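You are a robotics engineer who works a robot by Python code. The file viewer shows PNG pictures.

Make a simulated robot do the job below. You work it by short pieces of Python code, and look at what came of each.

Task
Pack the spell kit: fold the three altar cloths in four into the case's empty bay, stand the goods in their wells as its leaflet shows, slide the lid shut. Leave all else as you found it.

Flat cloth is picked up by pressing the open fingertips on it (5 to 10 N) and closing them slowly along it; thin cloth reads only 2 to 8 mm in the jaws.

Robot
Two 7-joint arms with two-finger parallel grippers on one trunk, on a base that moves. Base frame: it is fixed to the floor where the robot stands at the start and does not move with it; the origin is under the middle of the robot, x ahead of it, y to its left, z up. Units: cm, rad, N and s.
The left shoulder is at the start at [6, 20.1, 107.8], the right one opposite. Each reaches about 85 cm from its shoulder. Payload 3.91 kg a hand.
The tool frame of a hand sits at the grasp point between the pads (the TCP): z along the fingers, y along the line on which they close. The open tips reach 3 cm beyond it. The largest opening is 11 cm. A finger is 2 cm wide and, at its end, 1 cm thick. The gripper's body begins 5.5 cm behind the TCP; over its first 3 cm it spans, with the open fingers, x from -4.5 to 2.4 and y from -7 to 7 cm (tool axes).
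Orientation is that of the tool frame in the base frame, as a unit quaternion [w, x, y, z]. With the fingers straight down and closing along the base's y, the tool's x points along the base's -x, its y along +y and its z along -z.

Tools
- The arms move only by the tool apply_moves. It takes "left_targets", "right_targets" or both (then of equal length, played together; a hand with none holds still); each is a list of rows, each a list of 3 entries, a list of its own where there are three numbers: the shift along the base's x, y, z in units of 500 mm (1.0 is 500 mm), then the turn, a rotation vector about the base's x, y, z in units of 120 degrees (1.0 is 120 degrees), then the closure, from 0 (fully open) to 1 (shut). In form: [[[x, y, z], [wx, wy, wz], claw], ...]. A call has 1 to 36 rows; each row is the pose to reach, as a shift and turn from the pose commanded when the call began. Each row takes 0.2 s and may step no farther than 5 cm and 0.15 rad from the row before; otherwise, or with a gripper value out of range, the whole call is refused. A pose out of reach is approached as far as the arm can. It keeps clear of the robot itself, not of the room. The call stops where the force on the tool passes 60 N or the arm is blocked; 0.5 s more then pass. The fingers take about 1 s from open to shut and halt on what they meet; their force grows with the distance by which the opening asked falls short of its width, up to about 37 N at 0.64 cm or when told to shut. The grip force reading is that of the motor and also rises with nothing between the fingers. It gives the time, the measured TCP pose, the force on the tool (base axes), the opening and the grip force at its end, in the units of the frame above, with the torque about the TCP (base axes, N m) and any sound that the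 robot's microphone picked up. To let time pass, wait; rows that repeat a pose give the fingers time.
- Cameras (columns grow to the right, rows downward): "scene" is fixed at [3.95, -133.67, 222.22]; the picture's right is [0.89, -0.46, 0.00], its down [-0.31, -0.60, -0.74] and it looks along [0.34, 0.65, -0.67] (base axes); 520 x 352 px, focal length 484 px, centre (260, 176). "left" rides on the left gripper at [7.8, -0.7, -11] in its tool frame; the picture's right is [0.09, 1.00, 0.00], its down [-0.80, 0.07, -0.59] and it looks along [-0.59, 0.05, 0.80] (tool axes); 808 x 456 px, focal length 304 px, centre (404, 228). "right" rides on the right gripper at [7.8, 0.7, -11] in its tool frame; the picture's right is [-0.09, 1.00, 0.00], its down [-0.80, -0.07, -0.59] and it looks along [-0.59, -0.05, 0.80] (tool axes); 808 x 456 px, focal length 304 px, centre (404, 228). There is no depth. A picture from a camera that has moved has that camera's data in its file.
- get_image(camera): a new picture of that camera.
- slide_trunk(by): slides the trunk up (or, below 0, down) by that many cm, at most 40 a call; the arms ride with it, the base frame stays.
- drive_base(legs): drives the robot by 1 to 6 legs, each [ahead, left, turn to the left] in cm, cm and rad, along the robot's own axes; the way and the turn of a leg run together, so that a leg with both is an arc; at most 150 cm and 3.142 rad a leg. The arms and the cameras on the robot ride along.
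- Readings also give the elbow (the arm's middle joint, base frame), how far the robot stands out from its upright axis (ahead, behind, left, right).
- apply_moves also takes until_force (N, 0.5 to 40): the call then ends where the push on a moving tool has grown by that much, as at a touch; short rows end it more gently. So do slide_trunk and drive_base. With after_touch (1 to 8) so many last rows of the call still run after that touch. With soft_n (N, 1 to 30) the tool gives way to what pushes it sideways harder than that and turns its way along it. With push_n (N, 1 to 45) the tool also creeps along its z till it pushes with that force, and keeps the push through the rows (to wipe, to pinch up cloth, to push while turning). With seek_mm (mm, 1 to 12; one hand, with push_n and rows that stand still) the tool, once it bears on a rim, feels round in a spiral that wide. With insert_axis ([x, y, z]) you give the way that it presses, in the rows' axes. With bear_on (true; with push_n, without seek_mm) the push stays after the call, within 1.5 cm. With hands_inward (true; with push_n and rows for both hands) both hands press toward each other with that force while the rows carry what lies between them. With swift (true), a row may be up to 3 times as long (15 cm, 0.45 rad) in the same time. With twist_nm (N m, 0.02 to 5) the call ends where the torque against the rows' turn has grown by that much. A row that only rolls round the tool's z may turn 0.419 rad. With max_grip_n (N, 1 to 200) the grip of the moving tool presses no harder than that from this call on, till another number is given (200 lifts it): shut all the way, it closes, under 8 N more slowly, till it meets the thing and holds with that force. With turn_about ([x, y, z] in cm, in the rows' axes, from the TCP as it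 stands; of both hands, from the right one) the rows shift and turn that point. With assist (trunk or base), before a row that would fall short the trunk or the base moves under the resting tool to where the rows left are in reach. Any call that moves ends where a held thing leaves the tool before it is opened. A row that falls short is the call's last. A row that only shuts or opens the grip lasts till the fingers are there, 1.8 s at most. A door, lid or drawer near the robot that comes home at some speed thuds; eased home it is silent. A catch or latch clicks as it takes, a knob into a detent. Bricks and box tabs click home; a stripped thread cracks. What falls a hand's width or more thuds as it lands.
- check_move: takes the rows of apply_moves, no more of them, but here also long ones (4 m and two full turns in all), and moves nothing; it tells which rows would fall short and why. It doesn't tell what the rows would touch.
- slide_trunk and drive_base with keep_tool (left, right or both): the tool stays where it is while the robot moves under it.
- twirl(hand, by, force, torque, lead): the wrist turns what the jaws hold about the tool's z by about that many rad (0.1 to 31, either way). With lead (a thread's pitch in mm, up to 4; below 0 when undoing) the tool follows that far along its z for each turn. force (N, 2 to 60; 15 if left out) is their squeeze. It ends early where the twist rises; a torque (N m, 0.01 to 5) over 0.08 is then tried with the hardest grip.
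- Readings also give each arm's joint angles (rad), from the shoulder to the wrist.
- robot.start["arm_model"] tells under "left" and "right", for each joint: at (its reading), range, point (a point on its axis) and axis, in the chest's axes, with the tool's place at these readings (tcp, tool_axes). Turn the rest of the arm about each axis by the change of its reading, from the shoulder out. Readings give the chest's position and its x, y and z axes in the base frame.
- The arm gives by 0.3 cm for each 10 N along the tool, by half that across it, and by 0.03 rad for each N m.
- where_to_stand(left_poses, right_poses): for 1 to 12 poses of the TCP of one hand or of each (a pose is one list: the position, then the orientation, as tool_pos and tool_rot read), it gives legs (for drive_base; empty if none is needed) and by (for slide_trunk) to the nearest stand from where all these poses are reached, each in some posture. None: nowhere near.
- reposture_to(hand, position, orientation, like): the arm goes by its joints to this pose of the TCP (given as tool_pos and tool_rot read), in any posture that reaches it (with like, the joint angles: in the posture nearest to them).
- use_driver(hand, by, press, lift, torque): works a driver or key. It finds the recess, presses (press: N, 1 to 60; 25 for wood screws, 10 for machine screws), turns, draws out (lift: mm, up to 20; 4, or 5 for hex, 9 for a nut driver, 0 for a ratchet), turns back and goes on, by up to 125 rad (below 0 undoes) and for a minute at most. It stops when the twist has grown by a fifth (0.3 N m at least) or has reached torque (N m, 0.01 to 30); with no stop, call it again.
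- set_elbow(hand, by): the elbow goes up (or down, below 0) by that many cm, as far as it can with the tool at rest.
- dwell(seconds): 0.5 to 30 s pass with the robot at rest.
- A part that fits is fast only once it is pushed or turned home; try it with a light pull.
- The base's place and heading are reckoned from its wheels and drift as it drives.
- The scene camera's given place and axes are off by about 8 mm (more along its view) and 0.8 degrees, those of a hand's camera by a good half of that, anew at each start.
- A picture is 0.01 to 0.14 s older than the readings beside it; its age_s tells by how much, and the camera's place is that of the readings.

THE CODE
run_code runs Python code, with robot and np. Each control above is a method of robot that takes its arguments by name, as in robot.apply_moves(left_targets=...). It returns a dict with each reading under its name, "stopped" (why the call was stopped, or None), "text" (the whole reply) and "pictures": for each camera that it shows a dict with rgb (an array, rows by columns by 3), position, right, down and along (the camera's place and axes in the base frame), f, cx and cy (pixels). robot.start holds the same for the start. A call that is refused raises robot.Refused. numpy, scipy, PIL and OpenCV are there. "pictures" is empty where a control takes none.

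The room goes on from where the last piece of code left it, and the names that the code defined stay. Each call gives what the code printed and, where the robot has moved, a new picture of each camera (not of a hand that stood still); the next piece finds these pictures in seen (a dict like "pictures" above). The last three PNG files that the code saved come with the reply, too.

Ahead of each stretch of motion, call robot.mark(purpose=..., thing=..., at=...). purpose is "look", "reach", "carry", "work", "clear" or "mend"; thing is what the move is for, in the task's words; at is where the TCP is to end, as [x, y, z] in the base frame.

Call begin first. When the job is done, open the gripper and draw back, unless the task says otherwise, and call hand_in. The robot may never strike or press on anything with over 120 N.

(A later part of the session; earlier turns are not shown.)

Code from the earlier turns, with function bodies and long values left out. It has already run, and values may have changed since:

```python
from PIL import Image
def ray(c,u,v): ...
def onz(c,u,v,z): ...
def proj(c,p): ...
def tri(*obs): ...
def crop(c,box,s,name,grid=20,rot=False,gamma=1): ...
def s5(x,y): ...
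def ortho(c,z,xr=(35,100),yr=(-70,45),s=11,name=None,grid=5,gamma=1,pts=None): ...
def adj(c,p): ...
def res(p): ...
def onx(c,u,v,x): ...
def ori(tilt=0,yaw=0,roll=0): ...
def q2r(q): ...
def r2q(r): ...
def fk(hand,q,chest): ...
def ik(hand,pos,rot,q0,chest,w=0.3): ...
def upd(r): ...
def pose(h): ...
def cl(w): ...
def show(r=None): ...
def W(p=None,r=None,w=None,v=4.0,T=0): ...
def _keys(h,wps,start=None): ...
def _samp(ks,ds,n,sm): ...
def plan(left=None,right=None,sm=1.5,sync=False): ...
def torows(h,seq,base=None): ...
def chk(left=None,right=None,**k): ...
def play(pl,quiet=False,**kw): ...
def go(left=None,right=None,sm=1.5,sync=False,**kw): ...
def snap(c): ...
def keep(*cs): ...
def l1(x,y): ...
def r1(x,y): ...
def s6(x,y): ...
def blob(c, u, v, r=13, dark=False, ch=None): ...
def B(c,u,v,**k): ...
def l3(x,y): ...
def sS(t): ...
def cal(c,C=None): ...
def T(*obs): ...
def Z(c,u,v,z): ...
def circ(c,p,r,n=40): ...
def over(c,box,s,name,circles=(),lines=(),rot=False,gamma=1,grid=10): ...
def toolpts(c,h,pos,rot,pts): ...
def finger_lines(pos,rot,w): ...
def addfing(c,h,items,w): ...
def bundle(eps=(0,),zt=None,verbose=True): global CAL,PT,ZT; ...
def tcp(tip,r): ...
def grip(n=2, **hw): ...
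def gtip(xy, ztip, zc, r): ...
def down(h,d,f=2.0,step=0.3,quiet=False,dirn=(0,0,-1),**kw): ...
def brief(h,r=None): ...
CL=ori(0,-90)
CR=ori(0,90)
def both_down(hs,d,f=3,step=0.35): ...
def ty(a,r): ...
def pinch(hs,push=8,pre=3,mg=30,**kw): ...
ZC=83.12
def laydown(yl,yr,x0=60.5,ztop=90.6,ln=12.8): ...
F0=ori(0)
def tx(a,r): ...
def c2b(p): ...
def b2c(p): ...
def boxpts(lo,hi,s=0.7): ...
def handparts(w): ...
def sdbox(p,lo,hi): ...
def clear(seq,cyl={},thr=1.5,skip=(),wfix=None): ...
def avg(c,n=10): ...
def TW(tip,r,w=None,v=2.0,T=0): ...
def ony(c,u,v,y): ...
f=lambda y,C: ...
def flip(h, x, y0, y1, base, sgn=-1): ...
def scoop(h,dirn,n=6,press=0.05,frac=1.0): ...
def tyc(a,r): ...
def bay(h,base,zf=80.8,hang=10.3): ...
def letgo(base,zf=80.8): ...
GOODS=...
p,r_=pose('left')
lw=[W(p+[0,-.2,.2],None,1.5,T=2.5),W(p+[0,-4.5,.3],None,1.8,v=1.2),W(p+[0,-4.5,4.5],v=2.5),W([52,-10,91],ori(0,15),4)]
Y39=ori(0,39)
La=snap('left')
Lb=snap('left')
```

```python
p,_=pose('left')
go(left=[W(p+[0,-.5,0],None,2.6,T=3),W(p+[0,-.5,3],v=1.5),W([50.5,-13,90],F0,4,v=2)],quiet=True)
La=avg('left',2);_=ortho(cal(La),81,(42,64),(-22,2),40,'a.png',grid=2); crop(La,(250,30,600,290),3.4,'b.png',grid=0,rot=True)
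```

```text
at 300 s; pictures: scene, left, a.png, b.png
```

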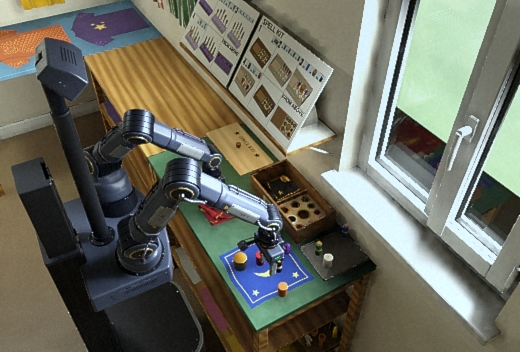

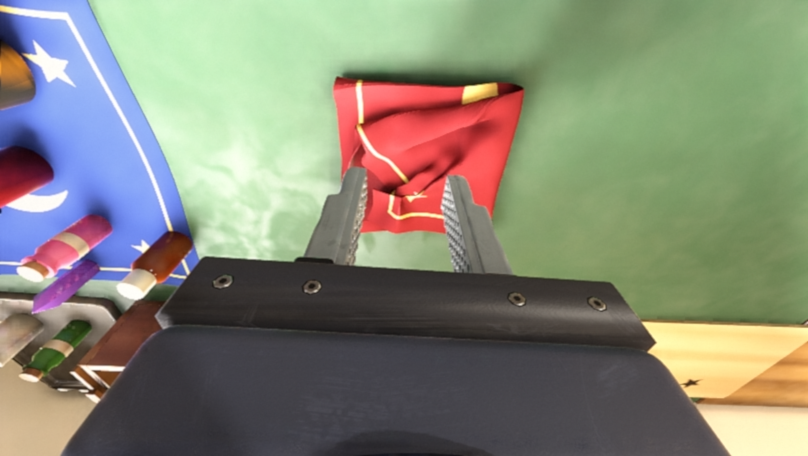

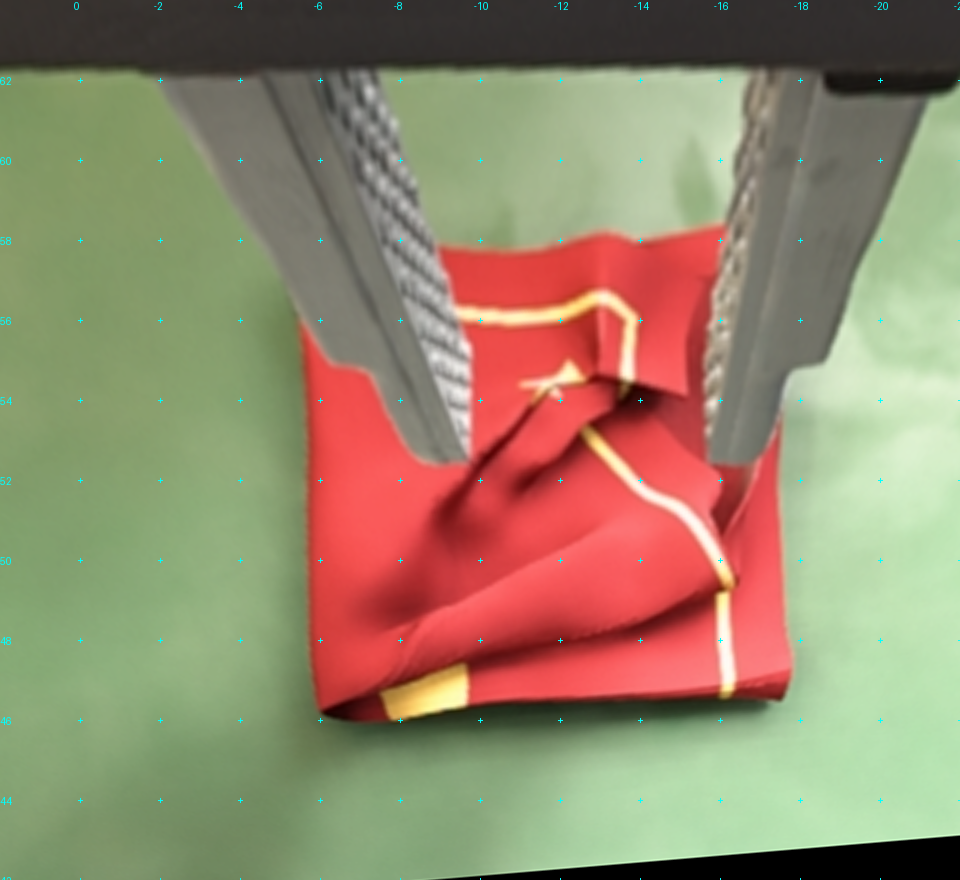

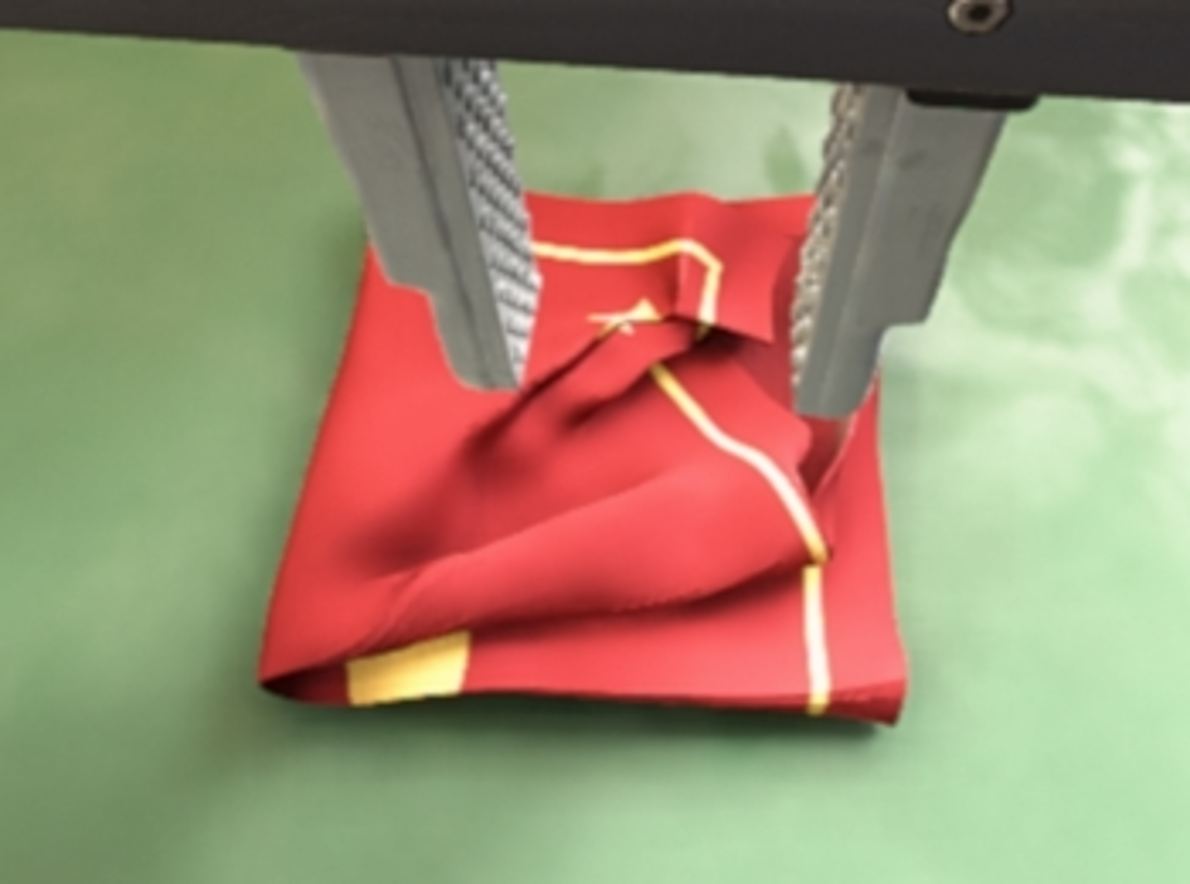

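```python
Y72=ori(0,-72)
go(left=[W([49.1,-14.4,87],Y72,3.4,v=2),W([49.1,-14.4,83.5],v=1.3)],quiet=True); brief('left')
La=snap('left')
r=grip(left=0,n=1,max_grip_n=30,quiet=True); brief('left')
Lb=snap('left'); Image.fromarray(np.hstack([La['rgb'][0:290,230:630],Lb['rgb'][0:290,230:630]])).resize((1400,508),Image.BICUBIC).save('a.png')
```

```text
left t 303.6 [ 49.06 -14.39  83.44] F [-0.5, 2.1, 4.8] w 3.47 gf 0.1 | None
left t 305.1 [ 49.08 -14.44  83.57] F [-1.9, 1.8, 9.4] w 0.25 gf 36.6 | None
at 305 s; pictures: scene, left, a.png
```

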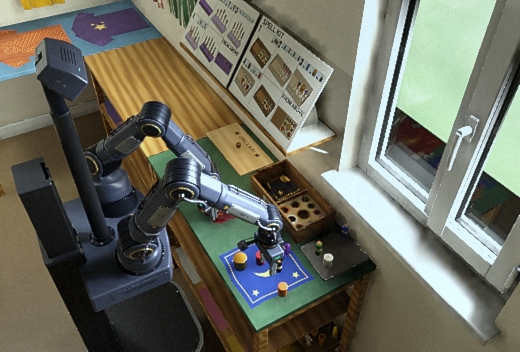

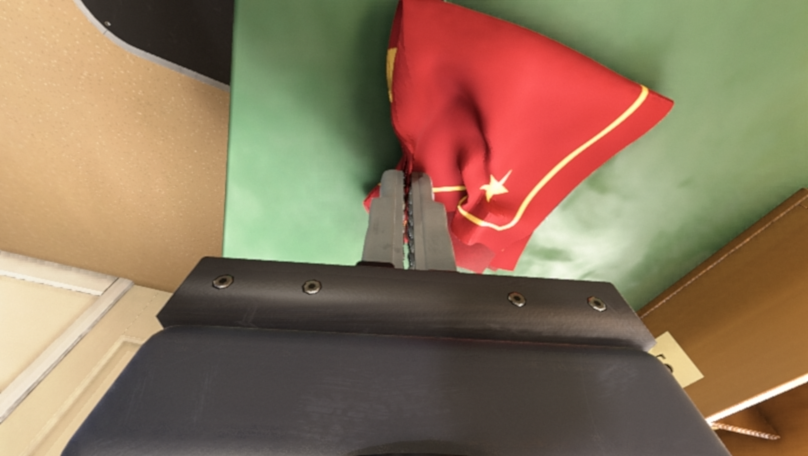

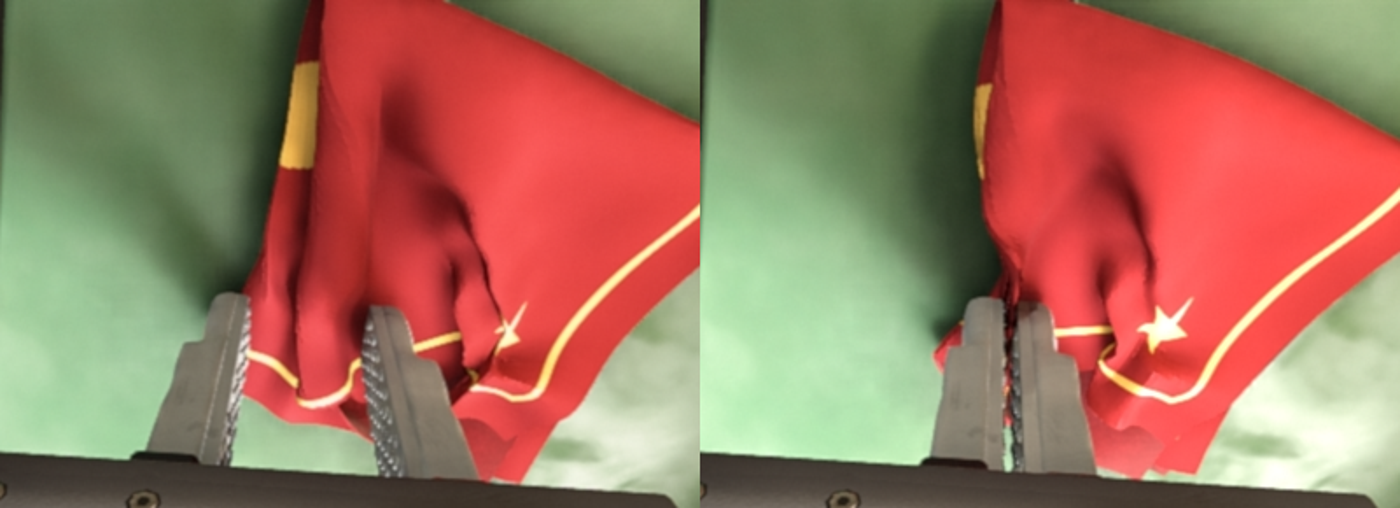

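```python
go(left=[W([48.8,-14.5,84.3],v=.8),W([45.5,-15.3,84.3],ty(15,CL),v=1),W([45.2,-15.3,83.8],v=1)],quiet=True); brief('left')
La=snap('left')
p,_=pose('left')
go(left=[W(p+[0,0,.3],None,1.8,T=2.5),W(p+[-1.5,0,1.5],v=1),W(p+[-1.5,0,4],v=2),W([50,-9,90],F0,3.5)],quiet=True)
Lb=avg('left',2);_=ortho(cal(Lb),81,(42,64),(-22,2),40,'a.png',grid=2); crop(Lb,(200,30,550,290),3.4,'b.png',grid=0,rot=True); Image.fromarray(La['rgb']).save('c.png')
```

```text
left t 306.9 [ 45.19 -15.3   83.67] F [-0.2, 1.9, 5.6] w 0.25 gf 37.1 | None
at 311 s; pictures: scene, left, a.png, b.png, c.png
```

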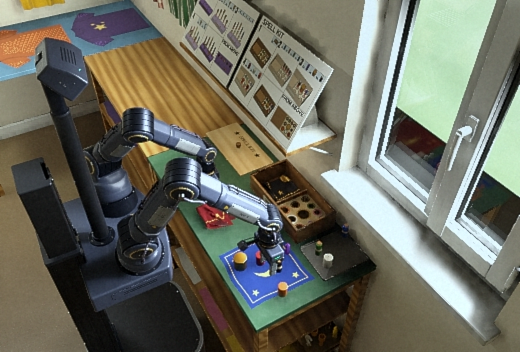

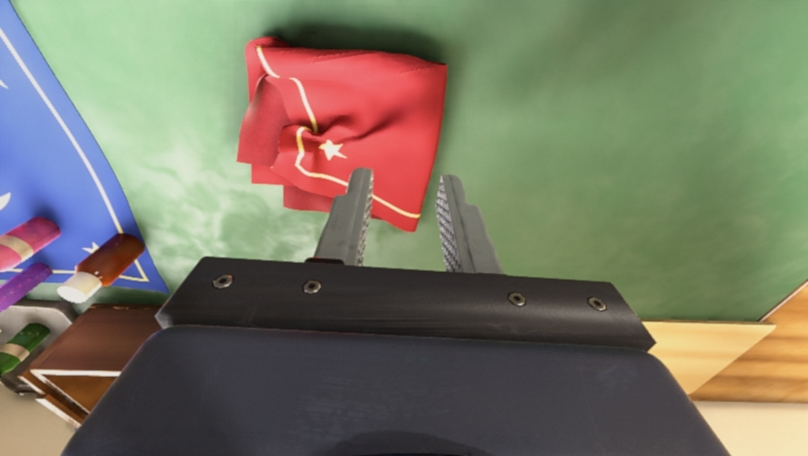

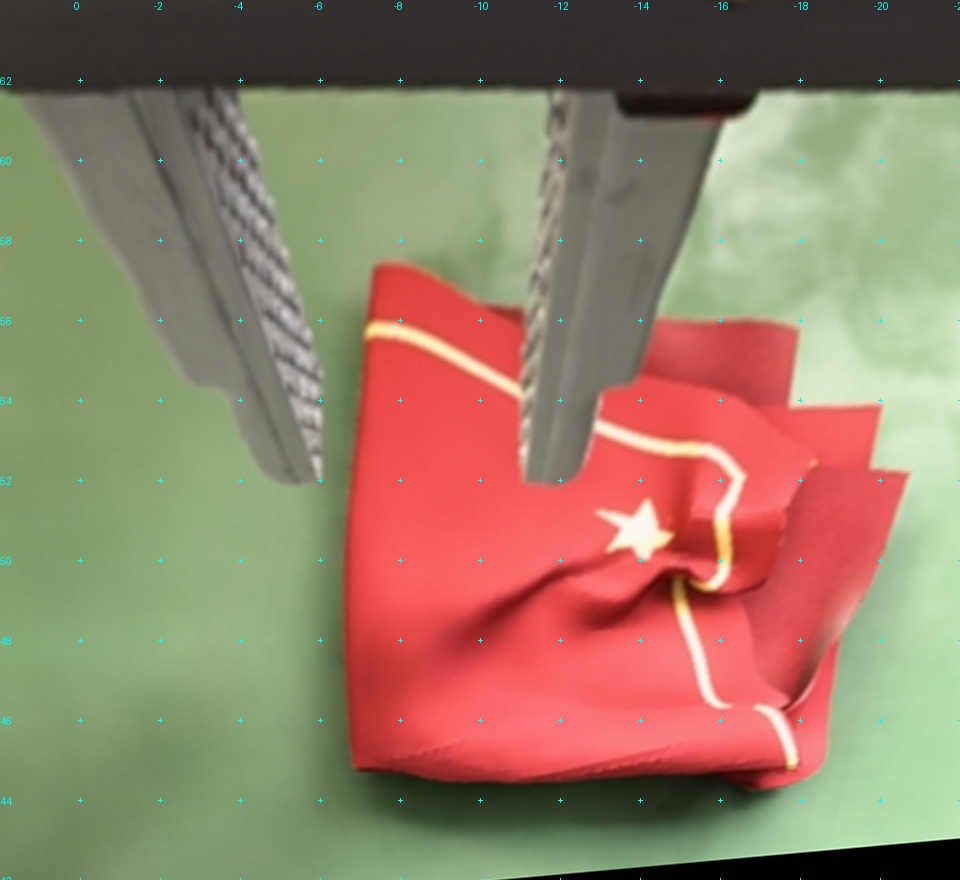

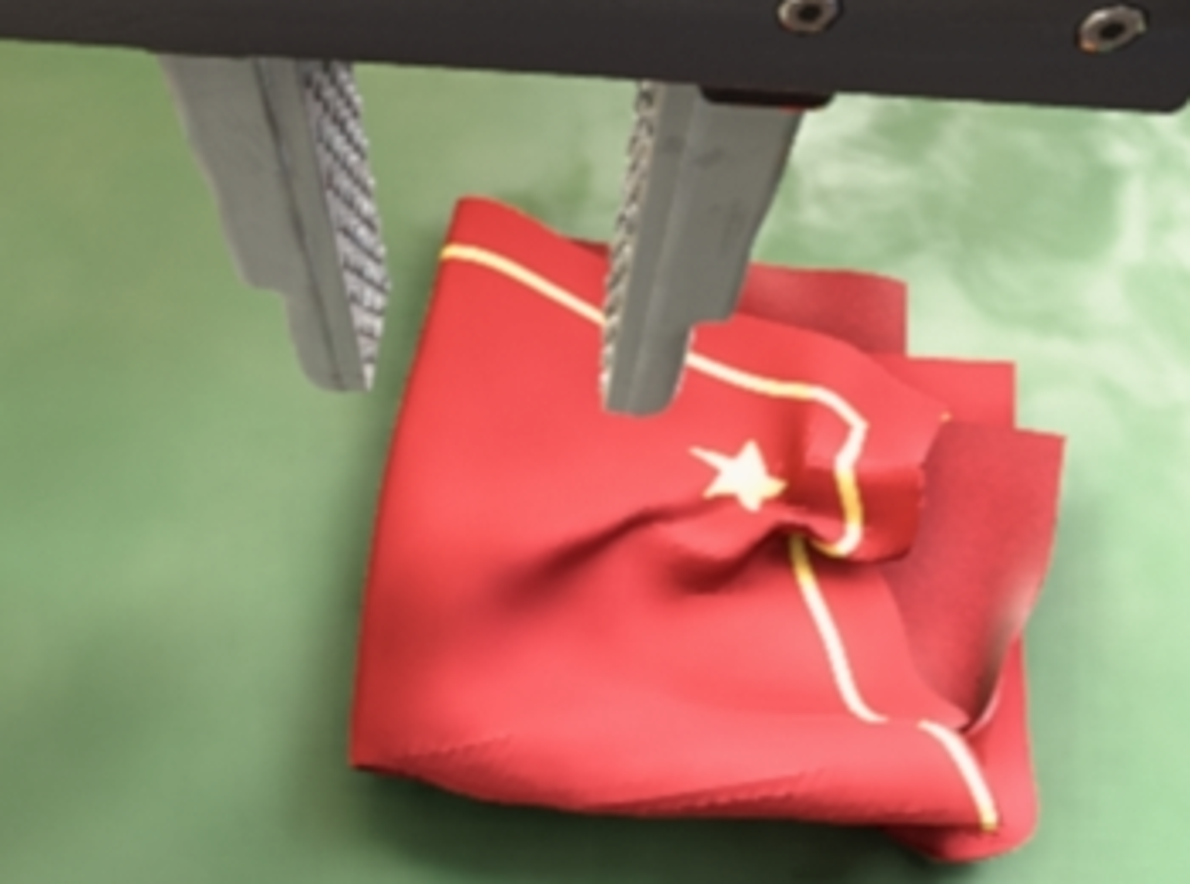

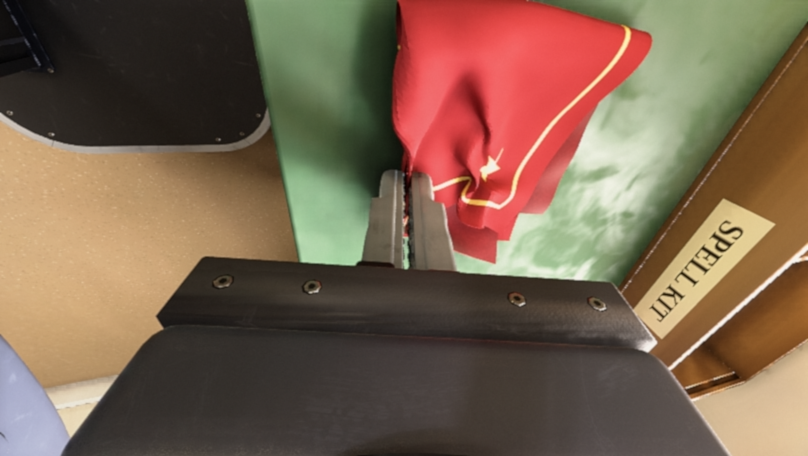

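```python
robot.mark(purpose='mend',thing='open the red altar cloth to refold it',at=[50.2,-18.7,ZC])
lw=[W([49.8,-18.5,87.5],ori(0,70),2.5,v=2.5)]
print(clear(plan(left=lw)['left'],GOODS,2.5,('table',))); chk(left=lw)
go(left=lw,quiet=True)
La=avg('left',2);_=ortho(cal(La),80.7,(42,60),(-24,-6),50,'a.png',grid=2)
```

```text
{}
11 rows: every row is in reach
at 314 s; pictures: scene, left, a.png
```

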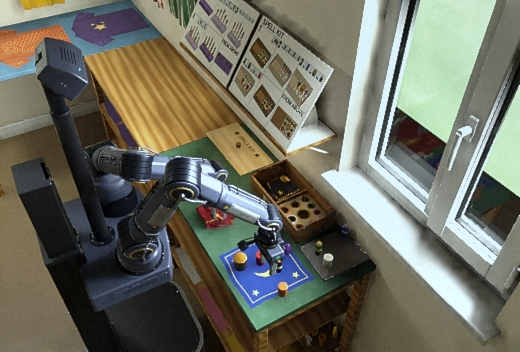

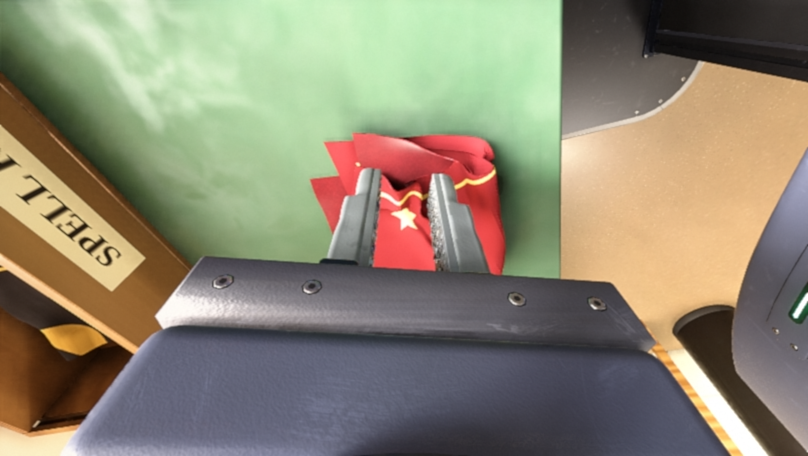

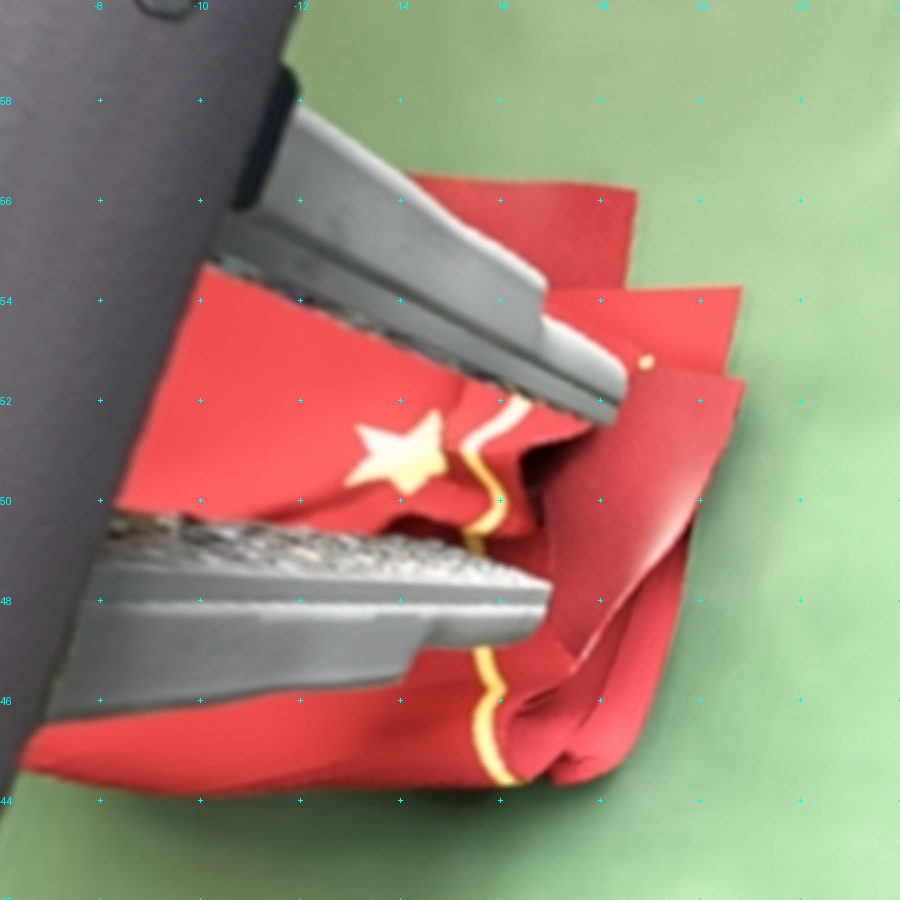

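```python
go(left=[W([50.1,-18.7,84.2],ori(0,68),2.5,v=1.5)],quiet=True)
r=down('left',1.6,3,quiet=True); brief('left')
r=pinch(('left',),push=6,quiet=True); brief('left')
La=snap('left')
lw=[W([50.1,-18.3,85.5],v=1),W([51,-13,91],ori(0,25),v=1.5),W([52.5,-5,92.5],ori(0,-30),v=1.5)]
chk(left=lw); go(left=lw,quiet=True); brief('left')
Image.fromarray(La['rgb']).save('a.png'); Sx=avg('scene',3); crop(Sx,(170,150,270,250),9,'b.png',grid=0)
```

```text
left t 316.8 [ 50.11 -18.72  83.26] F [-0.1, -0.1, 0.7] w 2.54 gf 0.0 | stopped in row 6 (left hand): the force on the tool changed by as much as was asked; the commanded pose now lies on the row's line, as far along as the tool got
left t 318.8 [ 50.11 -18.74  83.18] F [-0.7, 0.3, 4.7] w 0.19 gf 36.8 | None
17 rows: every row is in reach
left t 322.6 [52.51 -5.   92.27] F [-0.8, 1.5, 4.0] w 0.19 gf 36.5 | None
at 323 s; pictures: scene, left, a.png, b.png
```

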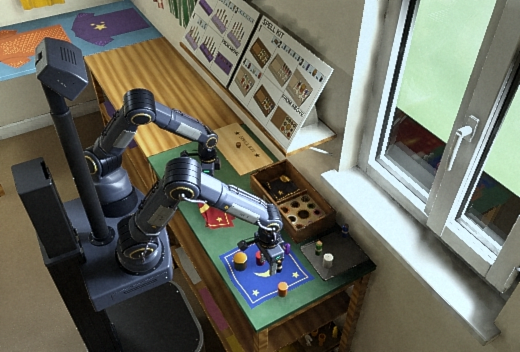

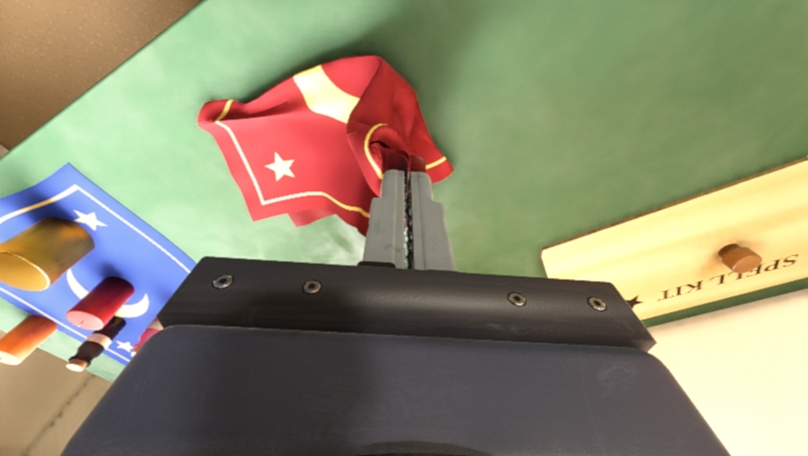

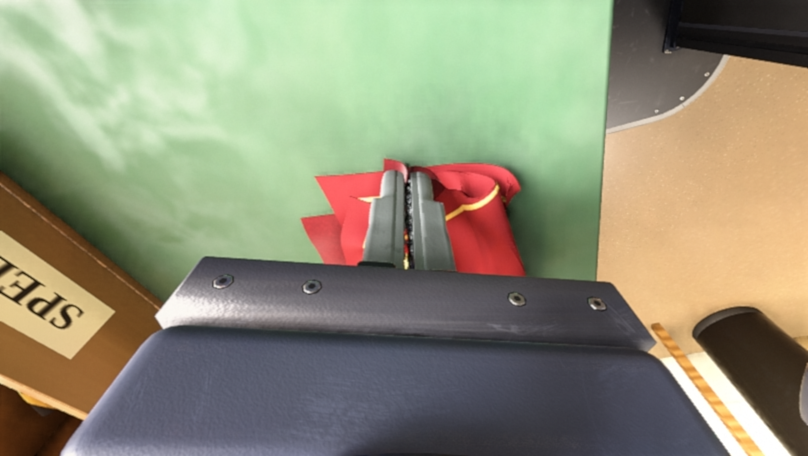

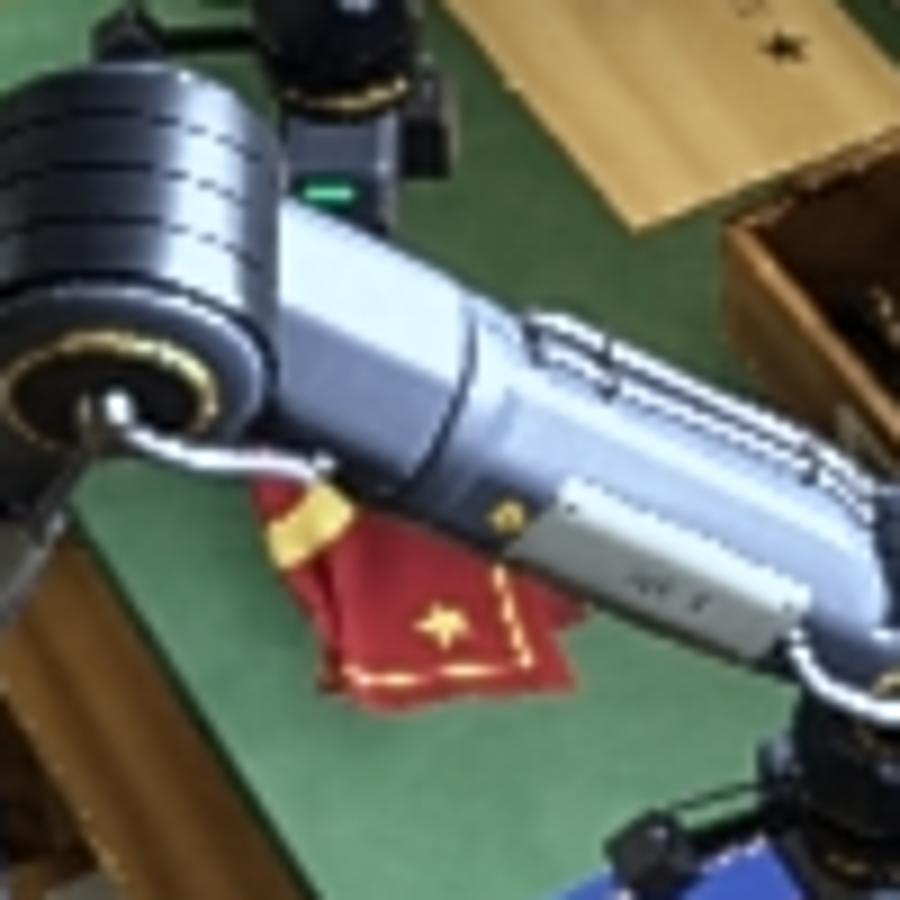

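```python
print('star',Z(seen['left']|{'cam':'left'},281,166,80.4),'border corner',Z(seen['left']|{'cam':'left'},263,203,80.4))
lw=[W([52,2.5,88.5],CL,v=1.5)]
rw=[W([51,-35,94],ori(0,45),3),W([51,-20,90],CR,3)]
pl=plan(left=lw,right=rw); print(clear(pl['right'],GOODS,2.5,('table',))); chk(left=lw,right=rw)
play(pl,quiet=True); brief('left')
Ra=avg('right',2);_=ortho(cal(Ra),80.4,(40,62),(-24,0),40,'a.png',grid=2)
```

```text
star [ 50.72 -15.4   80.4 ] border corner [ 52.93 -19.14  80.4 ]
{}
14 rows: every row is in reach
left t 326.7 [52.01  2.51 88.55] F [-1.1, 2.3, 6.7] w 0.19 gf 37.1 | None
at 327 s; pictures: scene, right, left, a.png
```

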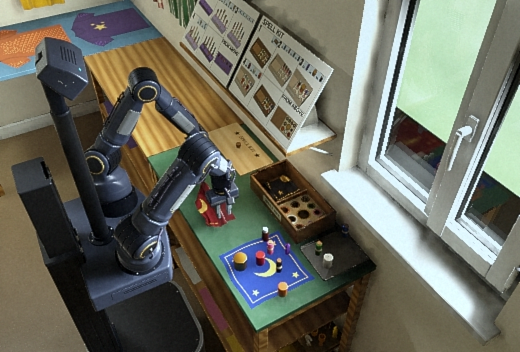

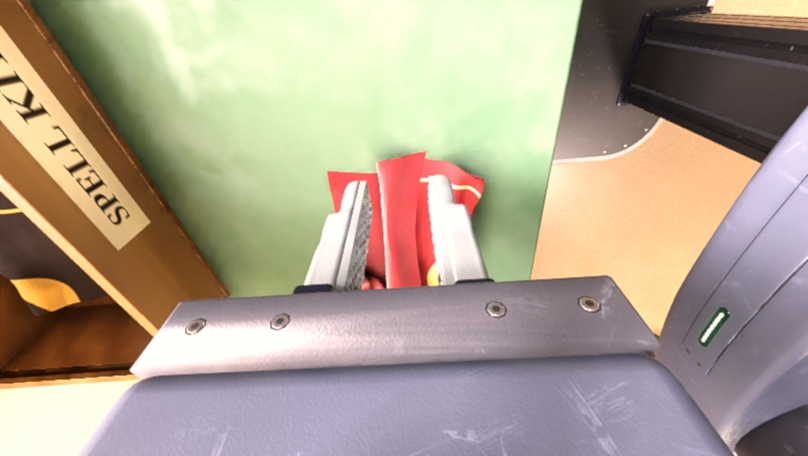

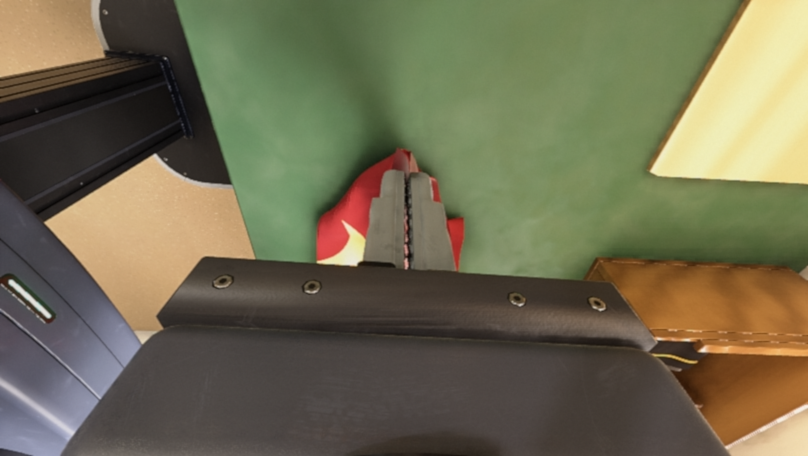

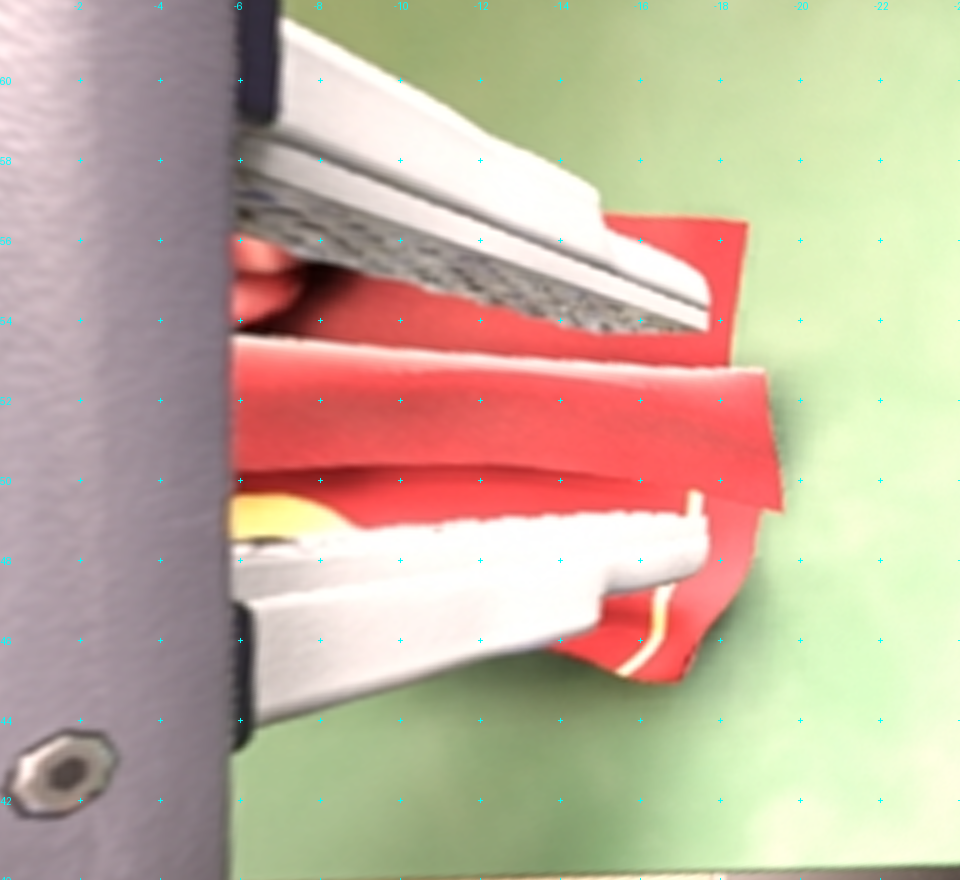

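```python
go(right=[W([51.1,-17.4,87],CR,4.6,v=1.5),W([51.1,-17.4,83.65],v=1.3)],quiet=True); brief('right')
Ra=snap('right')
r=grip(right=0,n=1,max_grip_n=30,quiet=True); brief('right')
Rb=snap('right')
lw=[W([52,2.7,90],CL,v=2),W([54,3.5,98],v=2)]
rw=[W([51.3,-17.3,87.5],CR,v=2),W([54,-16.8,98],v=2)]
go(left=lw,right=rw,sync=True,quiet=True); brief('left'); brief('right')
Image.fromarray(np.hstack([Ra['rgb'][0:290,200:600],Rb['rgb'][0:290,200:600]])).resize((1400,508),Image.BICUBIC).save('a.png'); Sx=avg('scene',3); crop(Sx,(170,140,280,250),9,'b.png',grid=0)
```

```text
right t 328.4 [ 51.14 -17.34  83.65] F [0.1, 0.1, 0.2] w 4.59 gf 0.1 | None
right t 330.4 [ 51.17 -17.31  83.83] F [0.7, -0.2, 4.7] w 0.15 gf 37.0 | None
left t 332.6 [54.01  3.44 98.01] F [-1.2, 2.3, 6.4] w 0.19 gf 37.1 | None
right t 332.6 [ 53.94 -16.83  97.87] F [-0.1, 0.0, -0.1] w 0.15 gf 37.1 | None
at 333 s; pictures: scene, right, left, a.png, b.png
```

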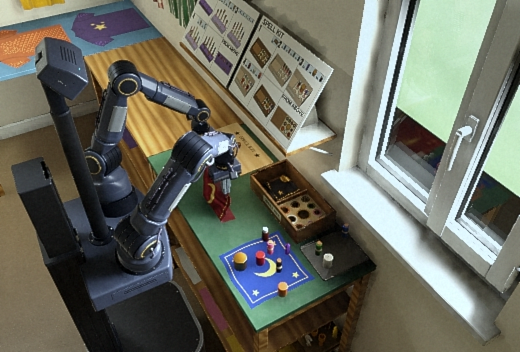

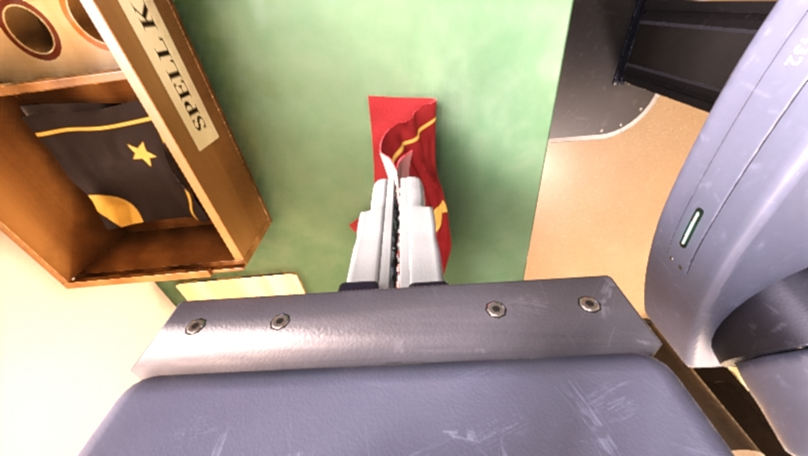

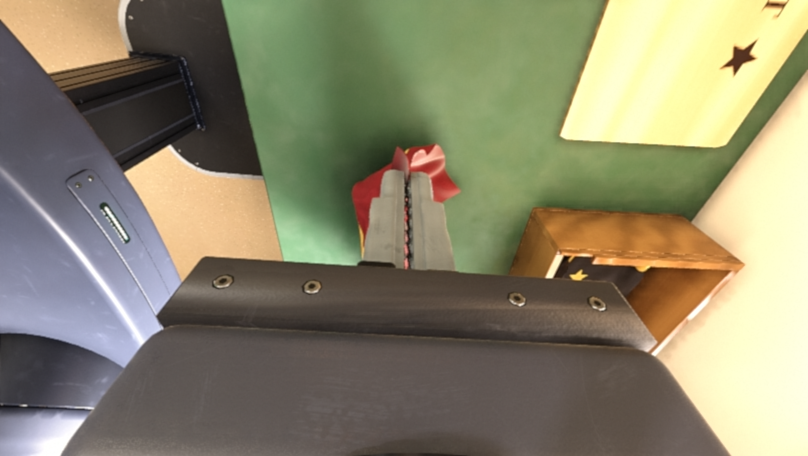

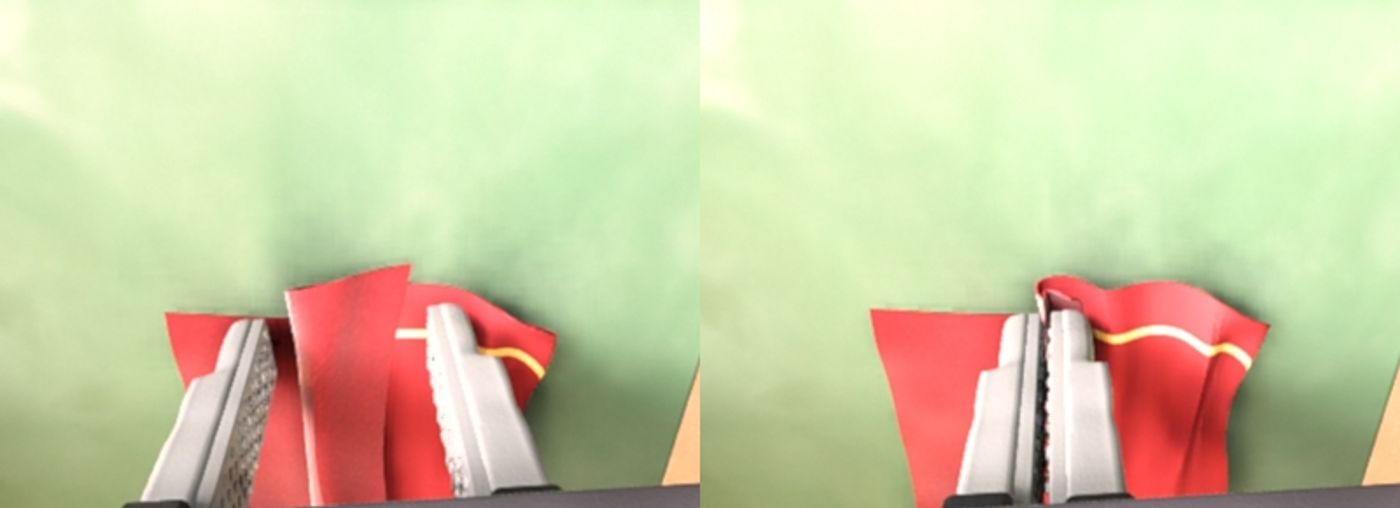

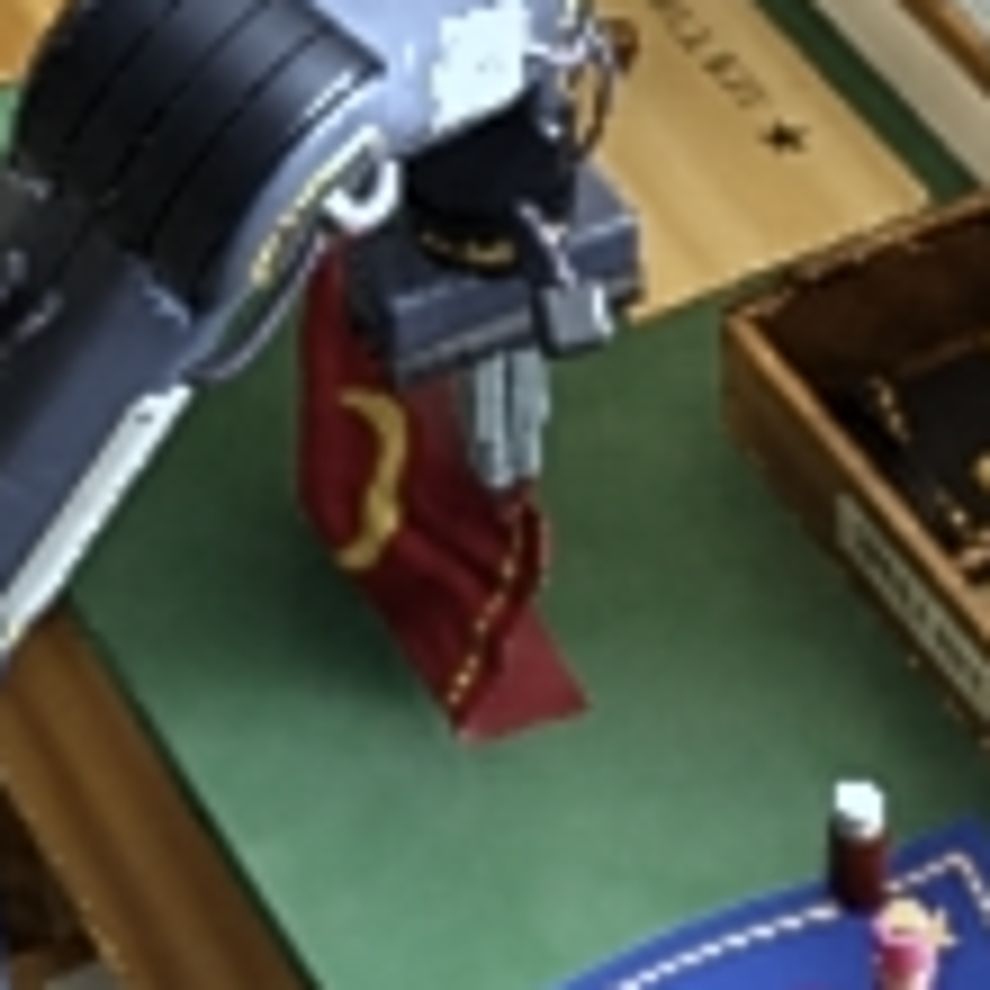

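```python
brief('left');brief('right')
s=snap('scene'); l=snap('left'); r=snap('right')
from PIL import Image
Image.fromarray(s['rgb']).resize((1040,704),Image.LANCZOS).save('s.png')
Image.fromarray(l['rgb']).save('l.png')
Image.fromarray(r['rgb']).save('r.png')
```

```text
left t 332.6 [54.01  3.44 98.01] F [-1.2, 2.3, 6.4] w 0.19 gf 37.1 | None
right t 332.6 [ 53.94 -16.83  97.87] F [-0.1, 0.0, -0.1] w 0.15 gf 37.1 | None
at 333 s; pictures: s.png, l.png, r.png
```

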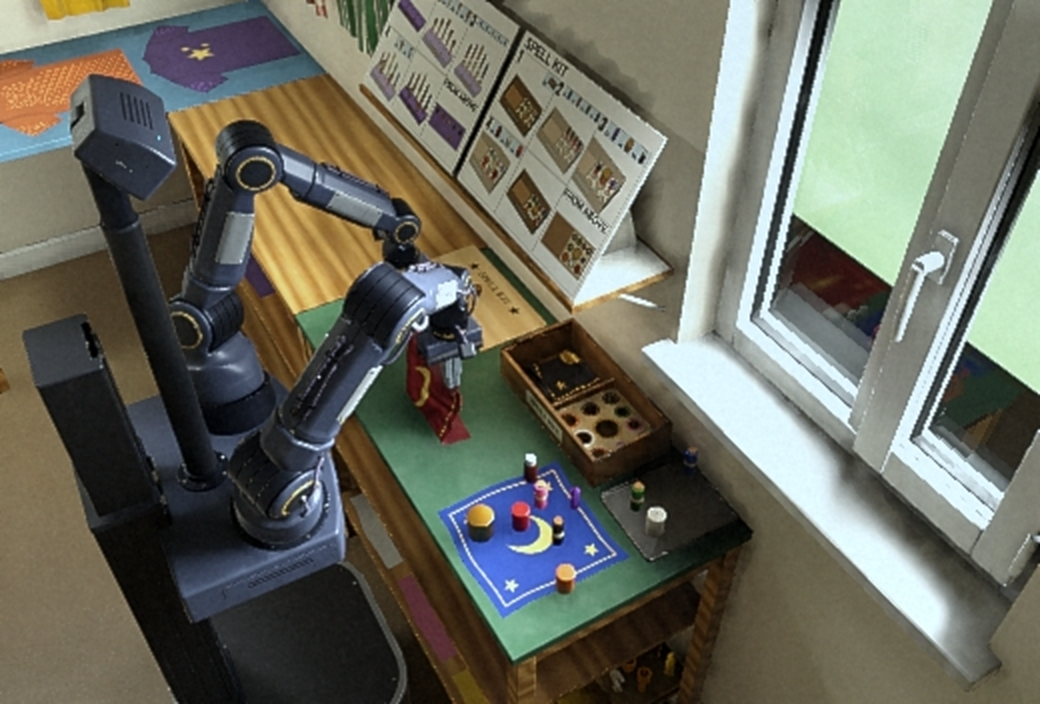

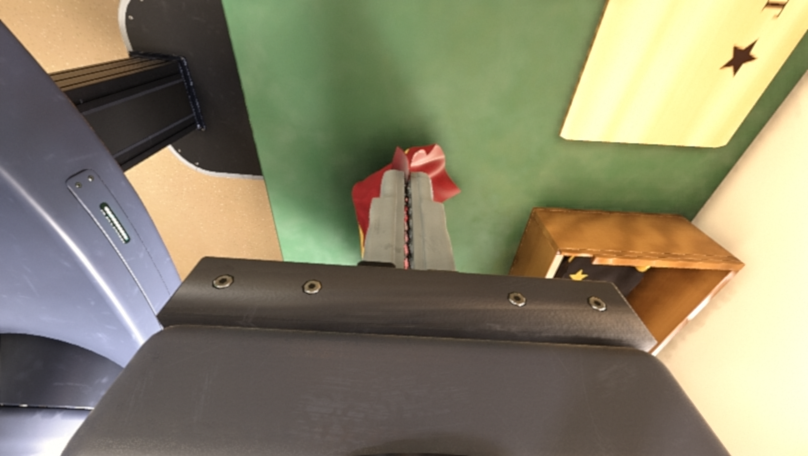

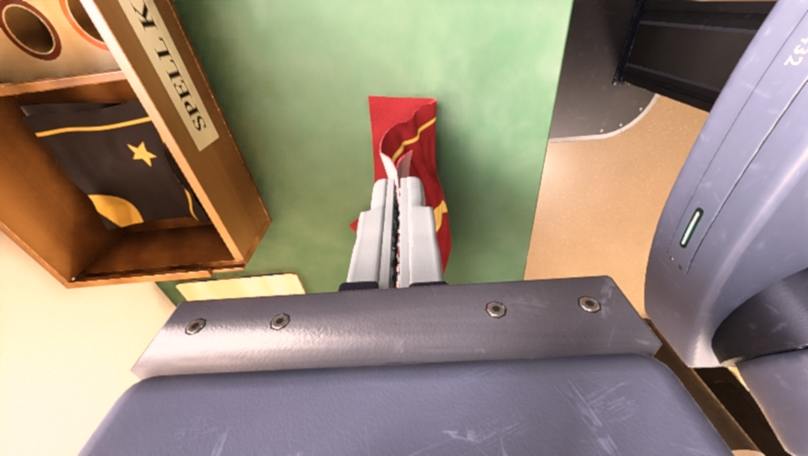

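```python
L=[W([55.5,2.2,103],CL,v=1.6),W([58,1.2,108.5],CL,v=1.6)]
Rr=[W([55.5,-18.6,103],CR,v=1.6),W([58,-20.0,108.5],CR,v=1.6)]
chk(left=L,right=Rr,sync=True)
pl=plan(L,Rr,sync=True)
print(clear(pl['left']),clear(pl['right']))
```

```text
9 rows: every row is in reach
{} {}
at 333 s; pictures: scene
```

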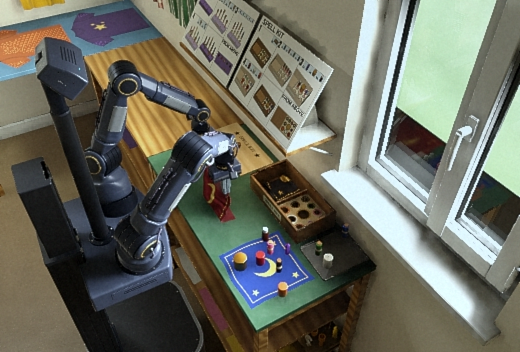

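```python
robot.mark(purpose='mend',thing='red altar cloth: lift by two corners to hang it open',at=[58,4.0,108.5])
L=[W([55.5,3.8,103],CL,v=1.6),W([58,4.0,108.5],CL,v=1.6)]
Rr=[W([55.5,-17.0,103],CR,v=1.6),W([58,-17.2,108.5],CR,v=1.6)]
r=go(L,Rr,sync=True)
s=avg('scene',6)
crop(s,(170,140,290,250),8,'s.png')
```

```text
t 335.0 stopped: None
  left [ 58.02   4.05 108.45] z [ 0.01 -0.   -1.  ] y [ 1.   -0.01  0.01] F [-1.1, 1.5, 6.3] w 0.19 gf 37.0 q [-0.85  0.53 -0.86  1.58  0.05  1.21 -1.54] elb [28.4, 5.2, 139.8]
  right [ 58.08 -17.18 108.51] z [ 0.  0. -1.] y [-1.  0.  0.] F [0.1, 1.4, 0.1] w 0.15 gf 36.8 q [-0.34  0.59  0.23  1.46 -0.44  1.33 -0.87] elb [34.7, -36.7, 136.6]
  > left joints allow a turn about the tool's z of: [1.745, -5.411]
  > right joints allow a turn about the tool's z of: [4.887, -2.443]
  > robot x, y, heading: [11.27, -13.14, 0.006]
  > chest position: [11.25, -12.76, 108.01]
  > stops so far: 1
at 335 s; pictures: scene, right, left, s.png
```

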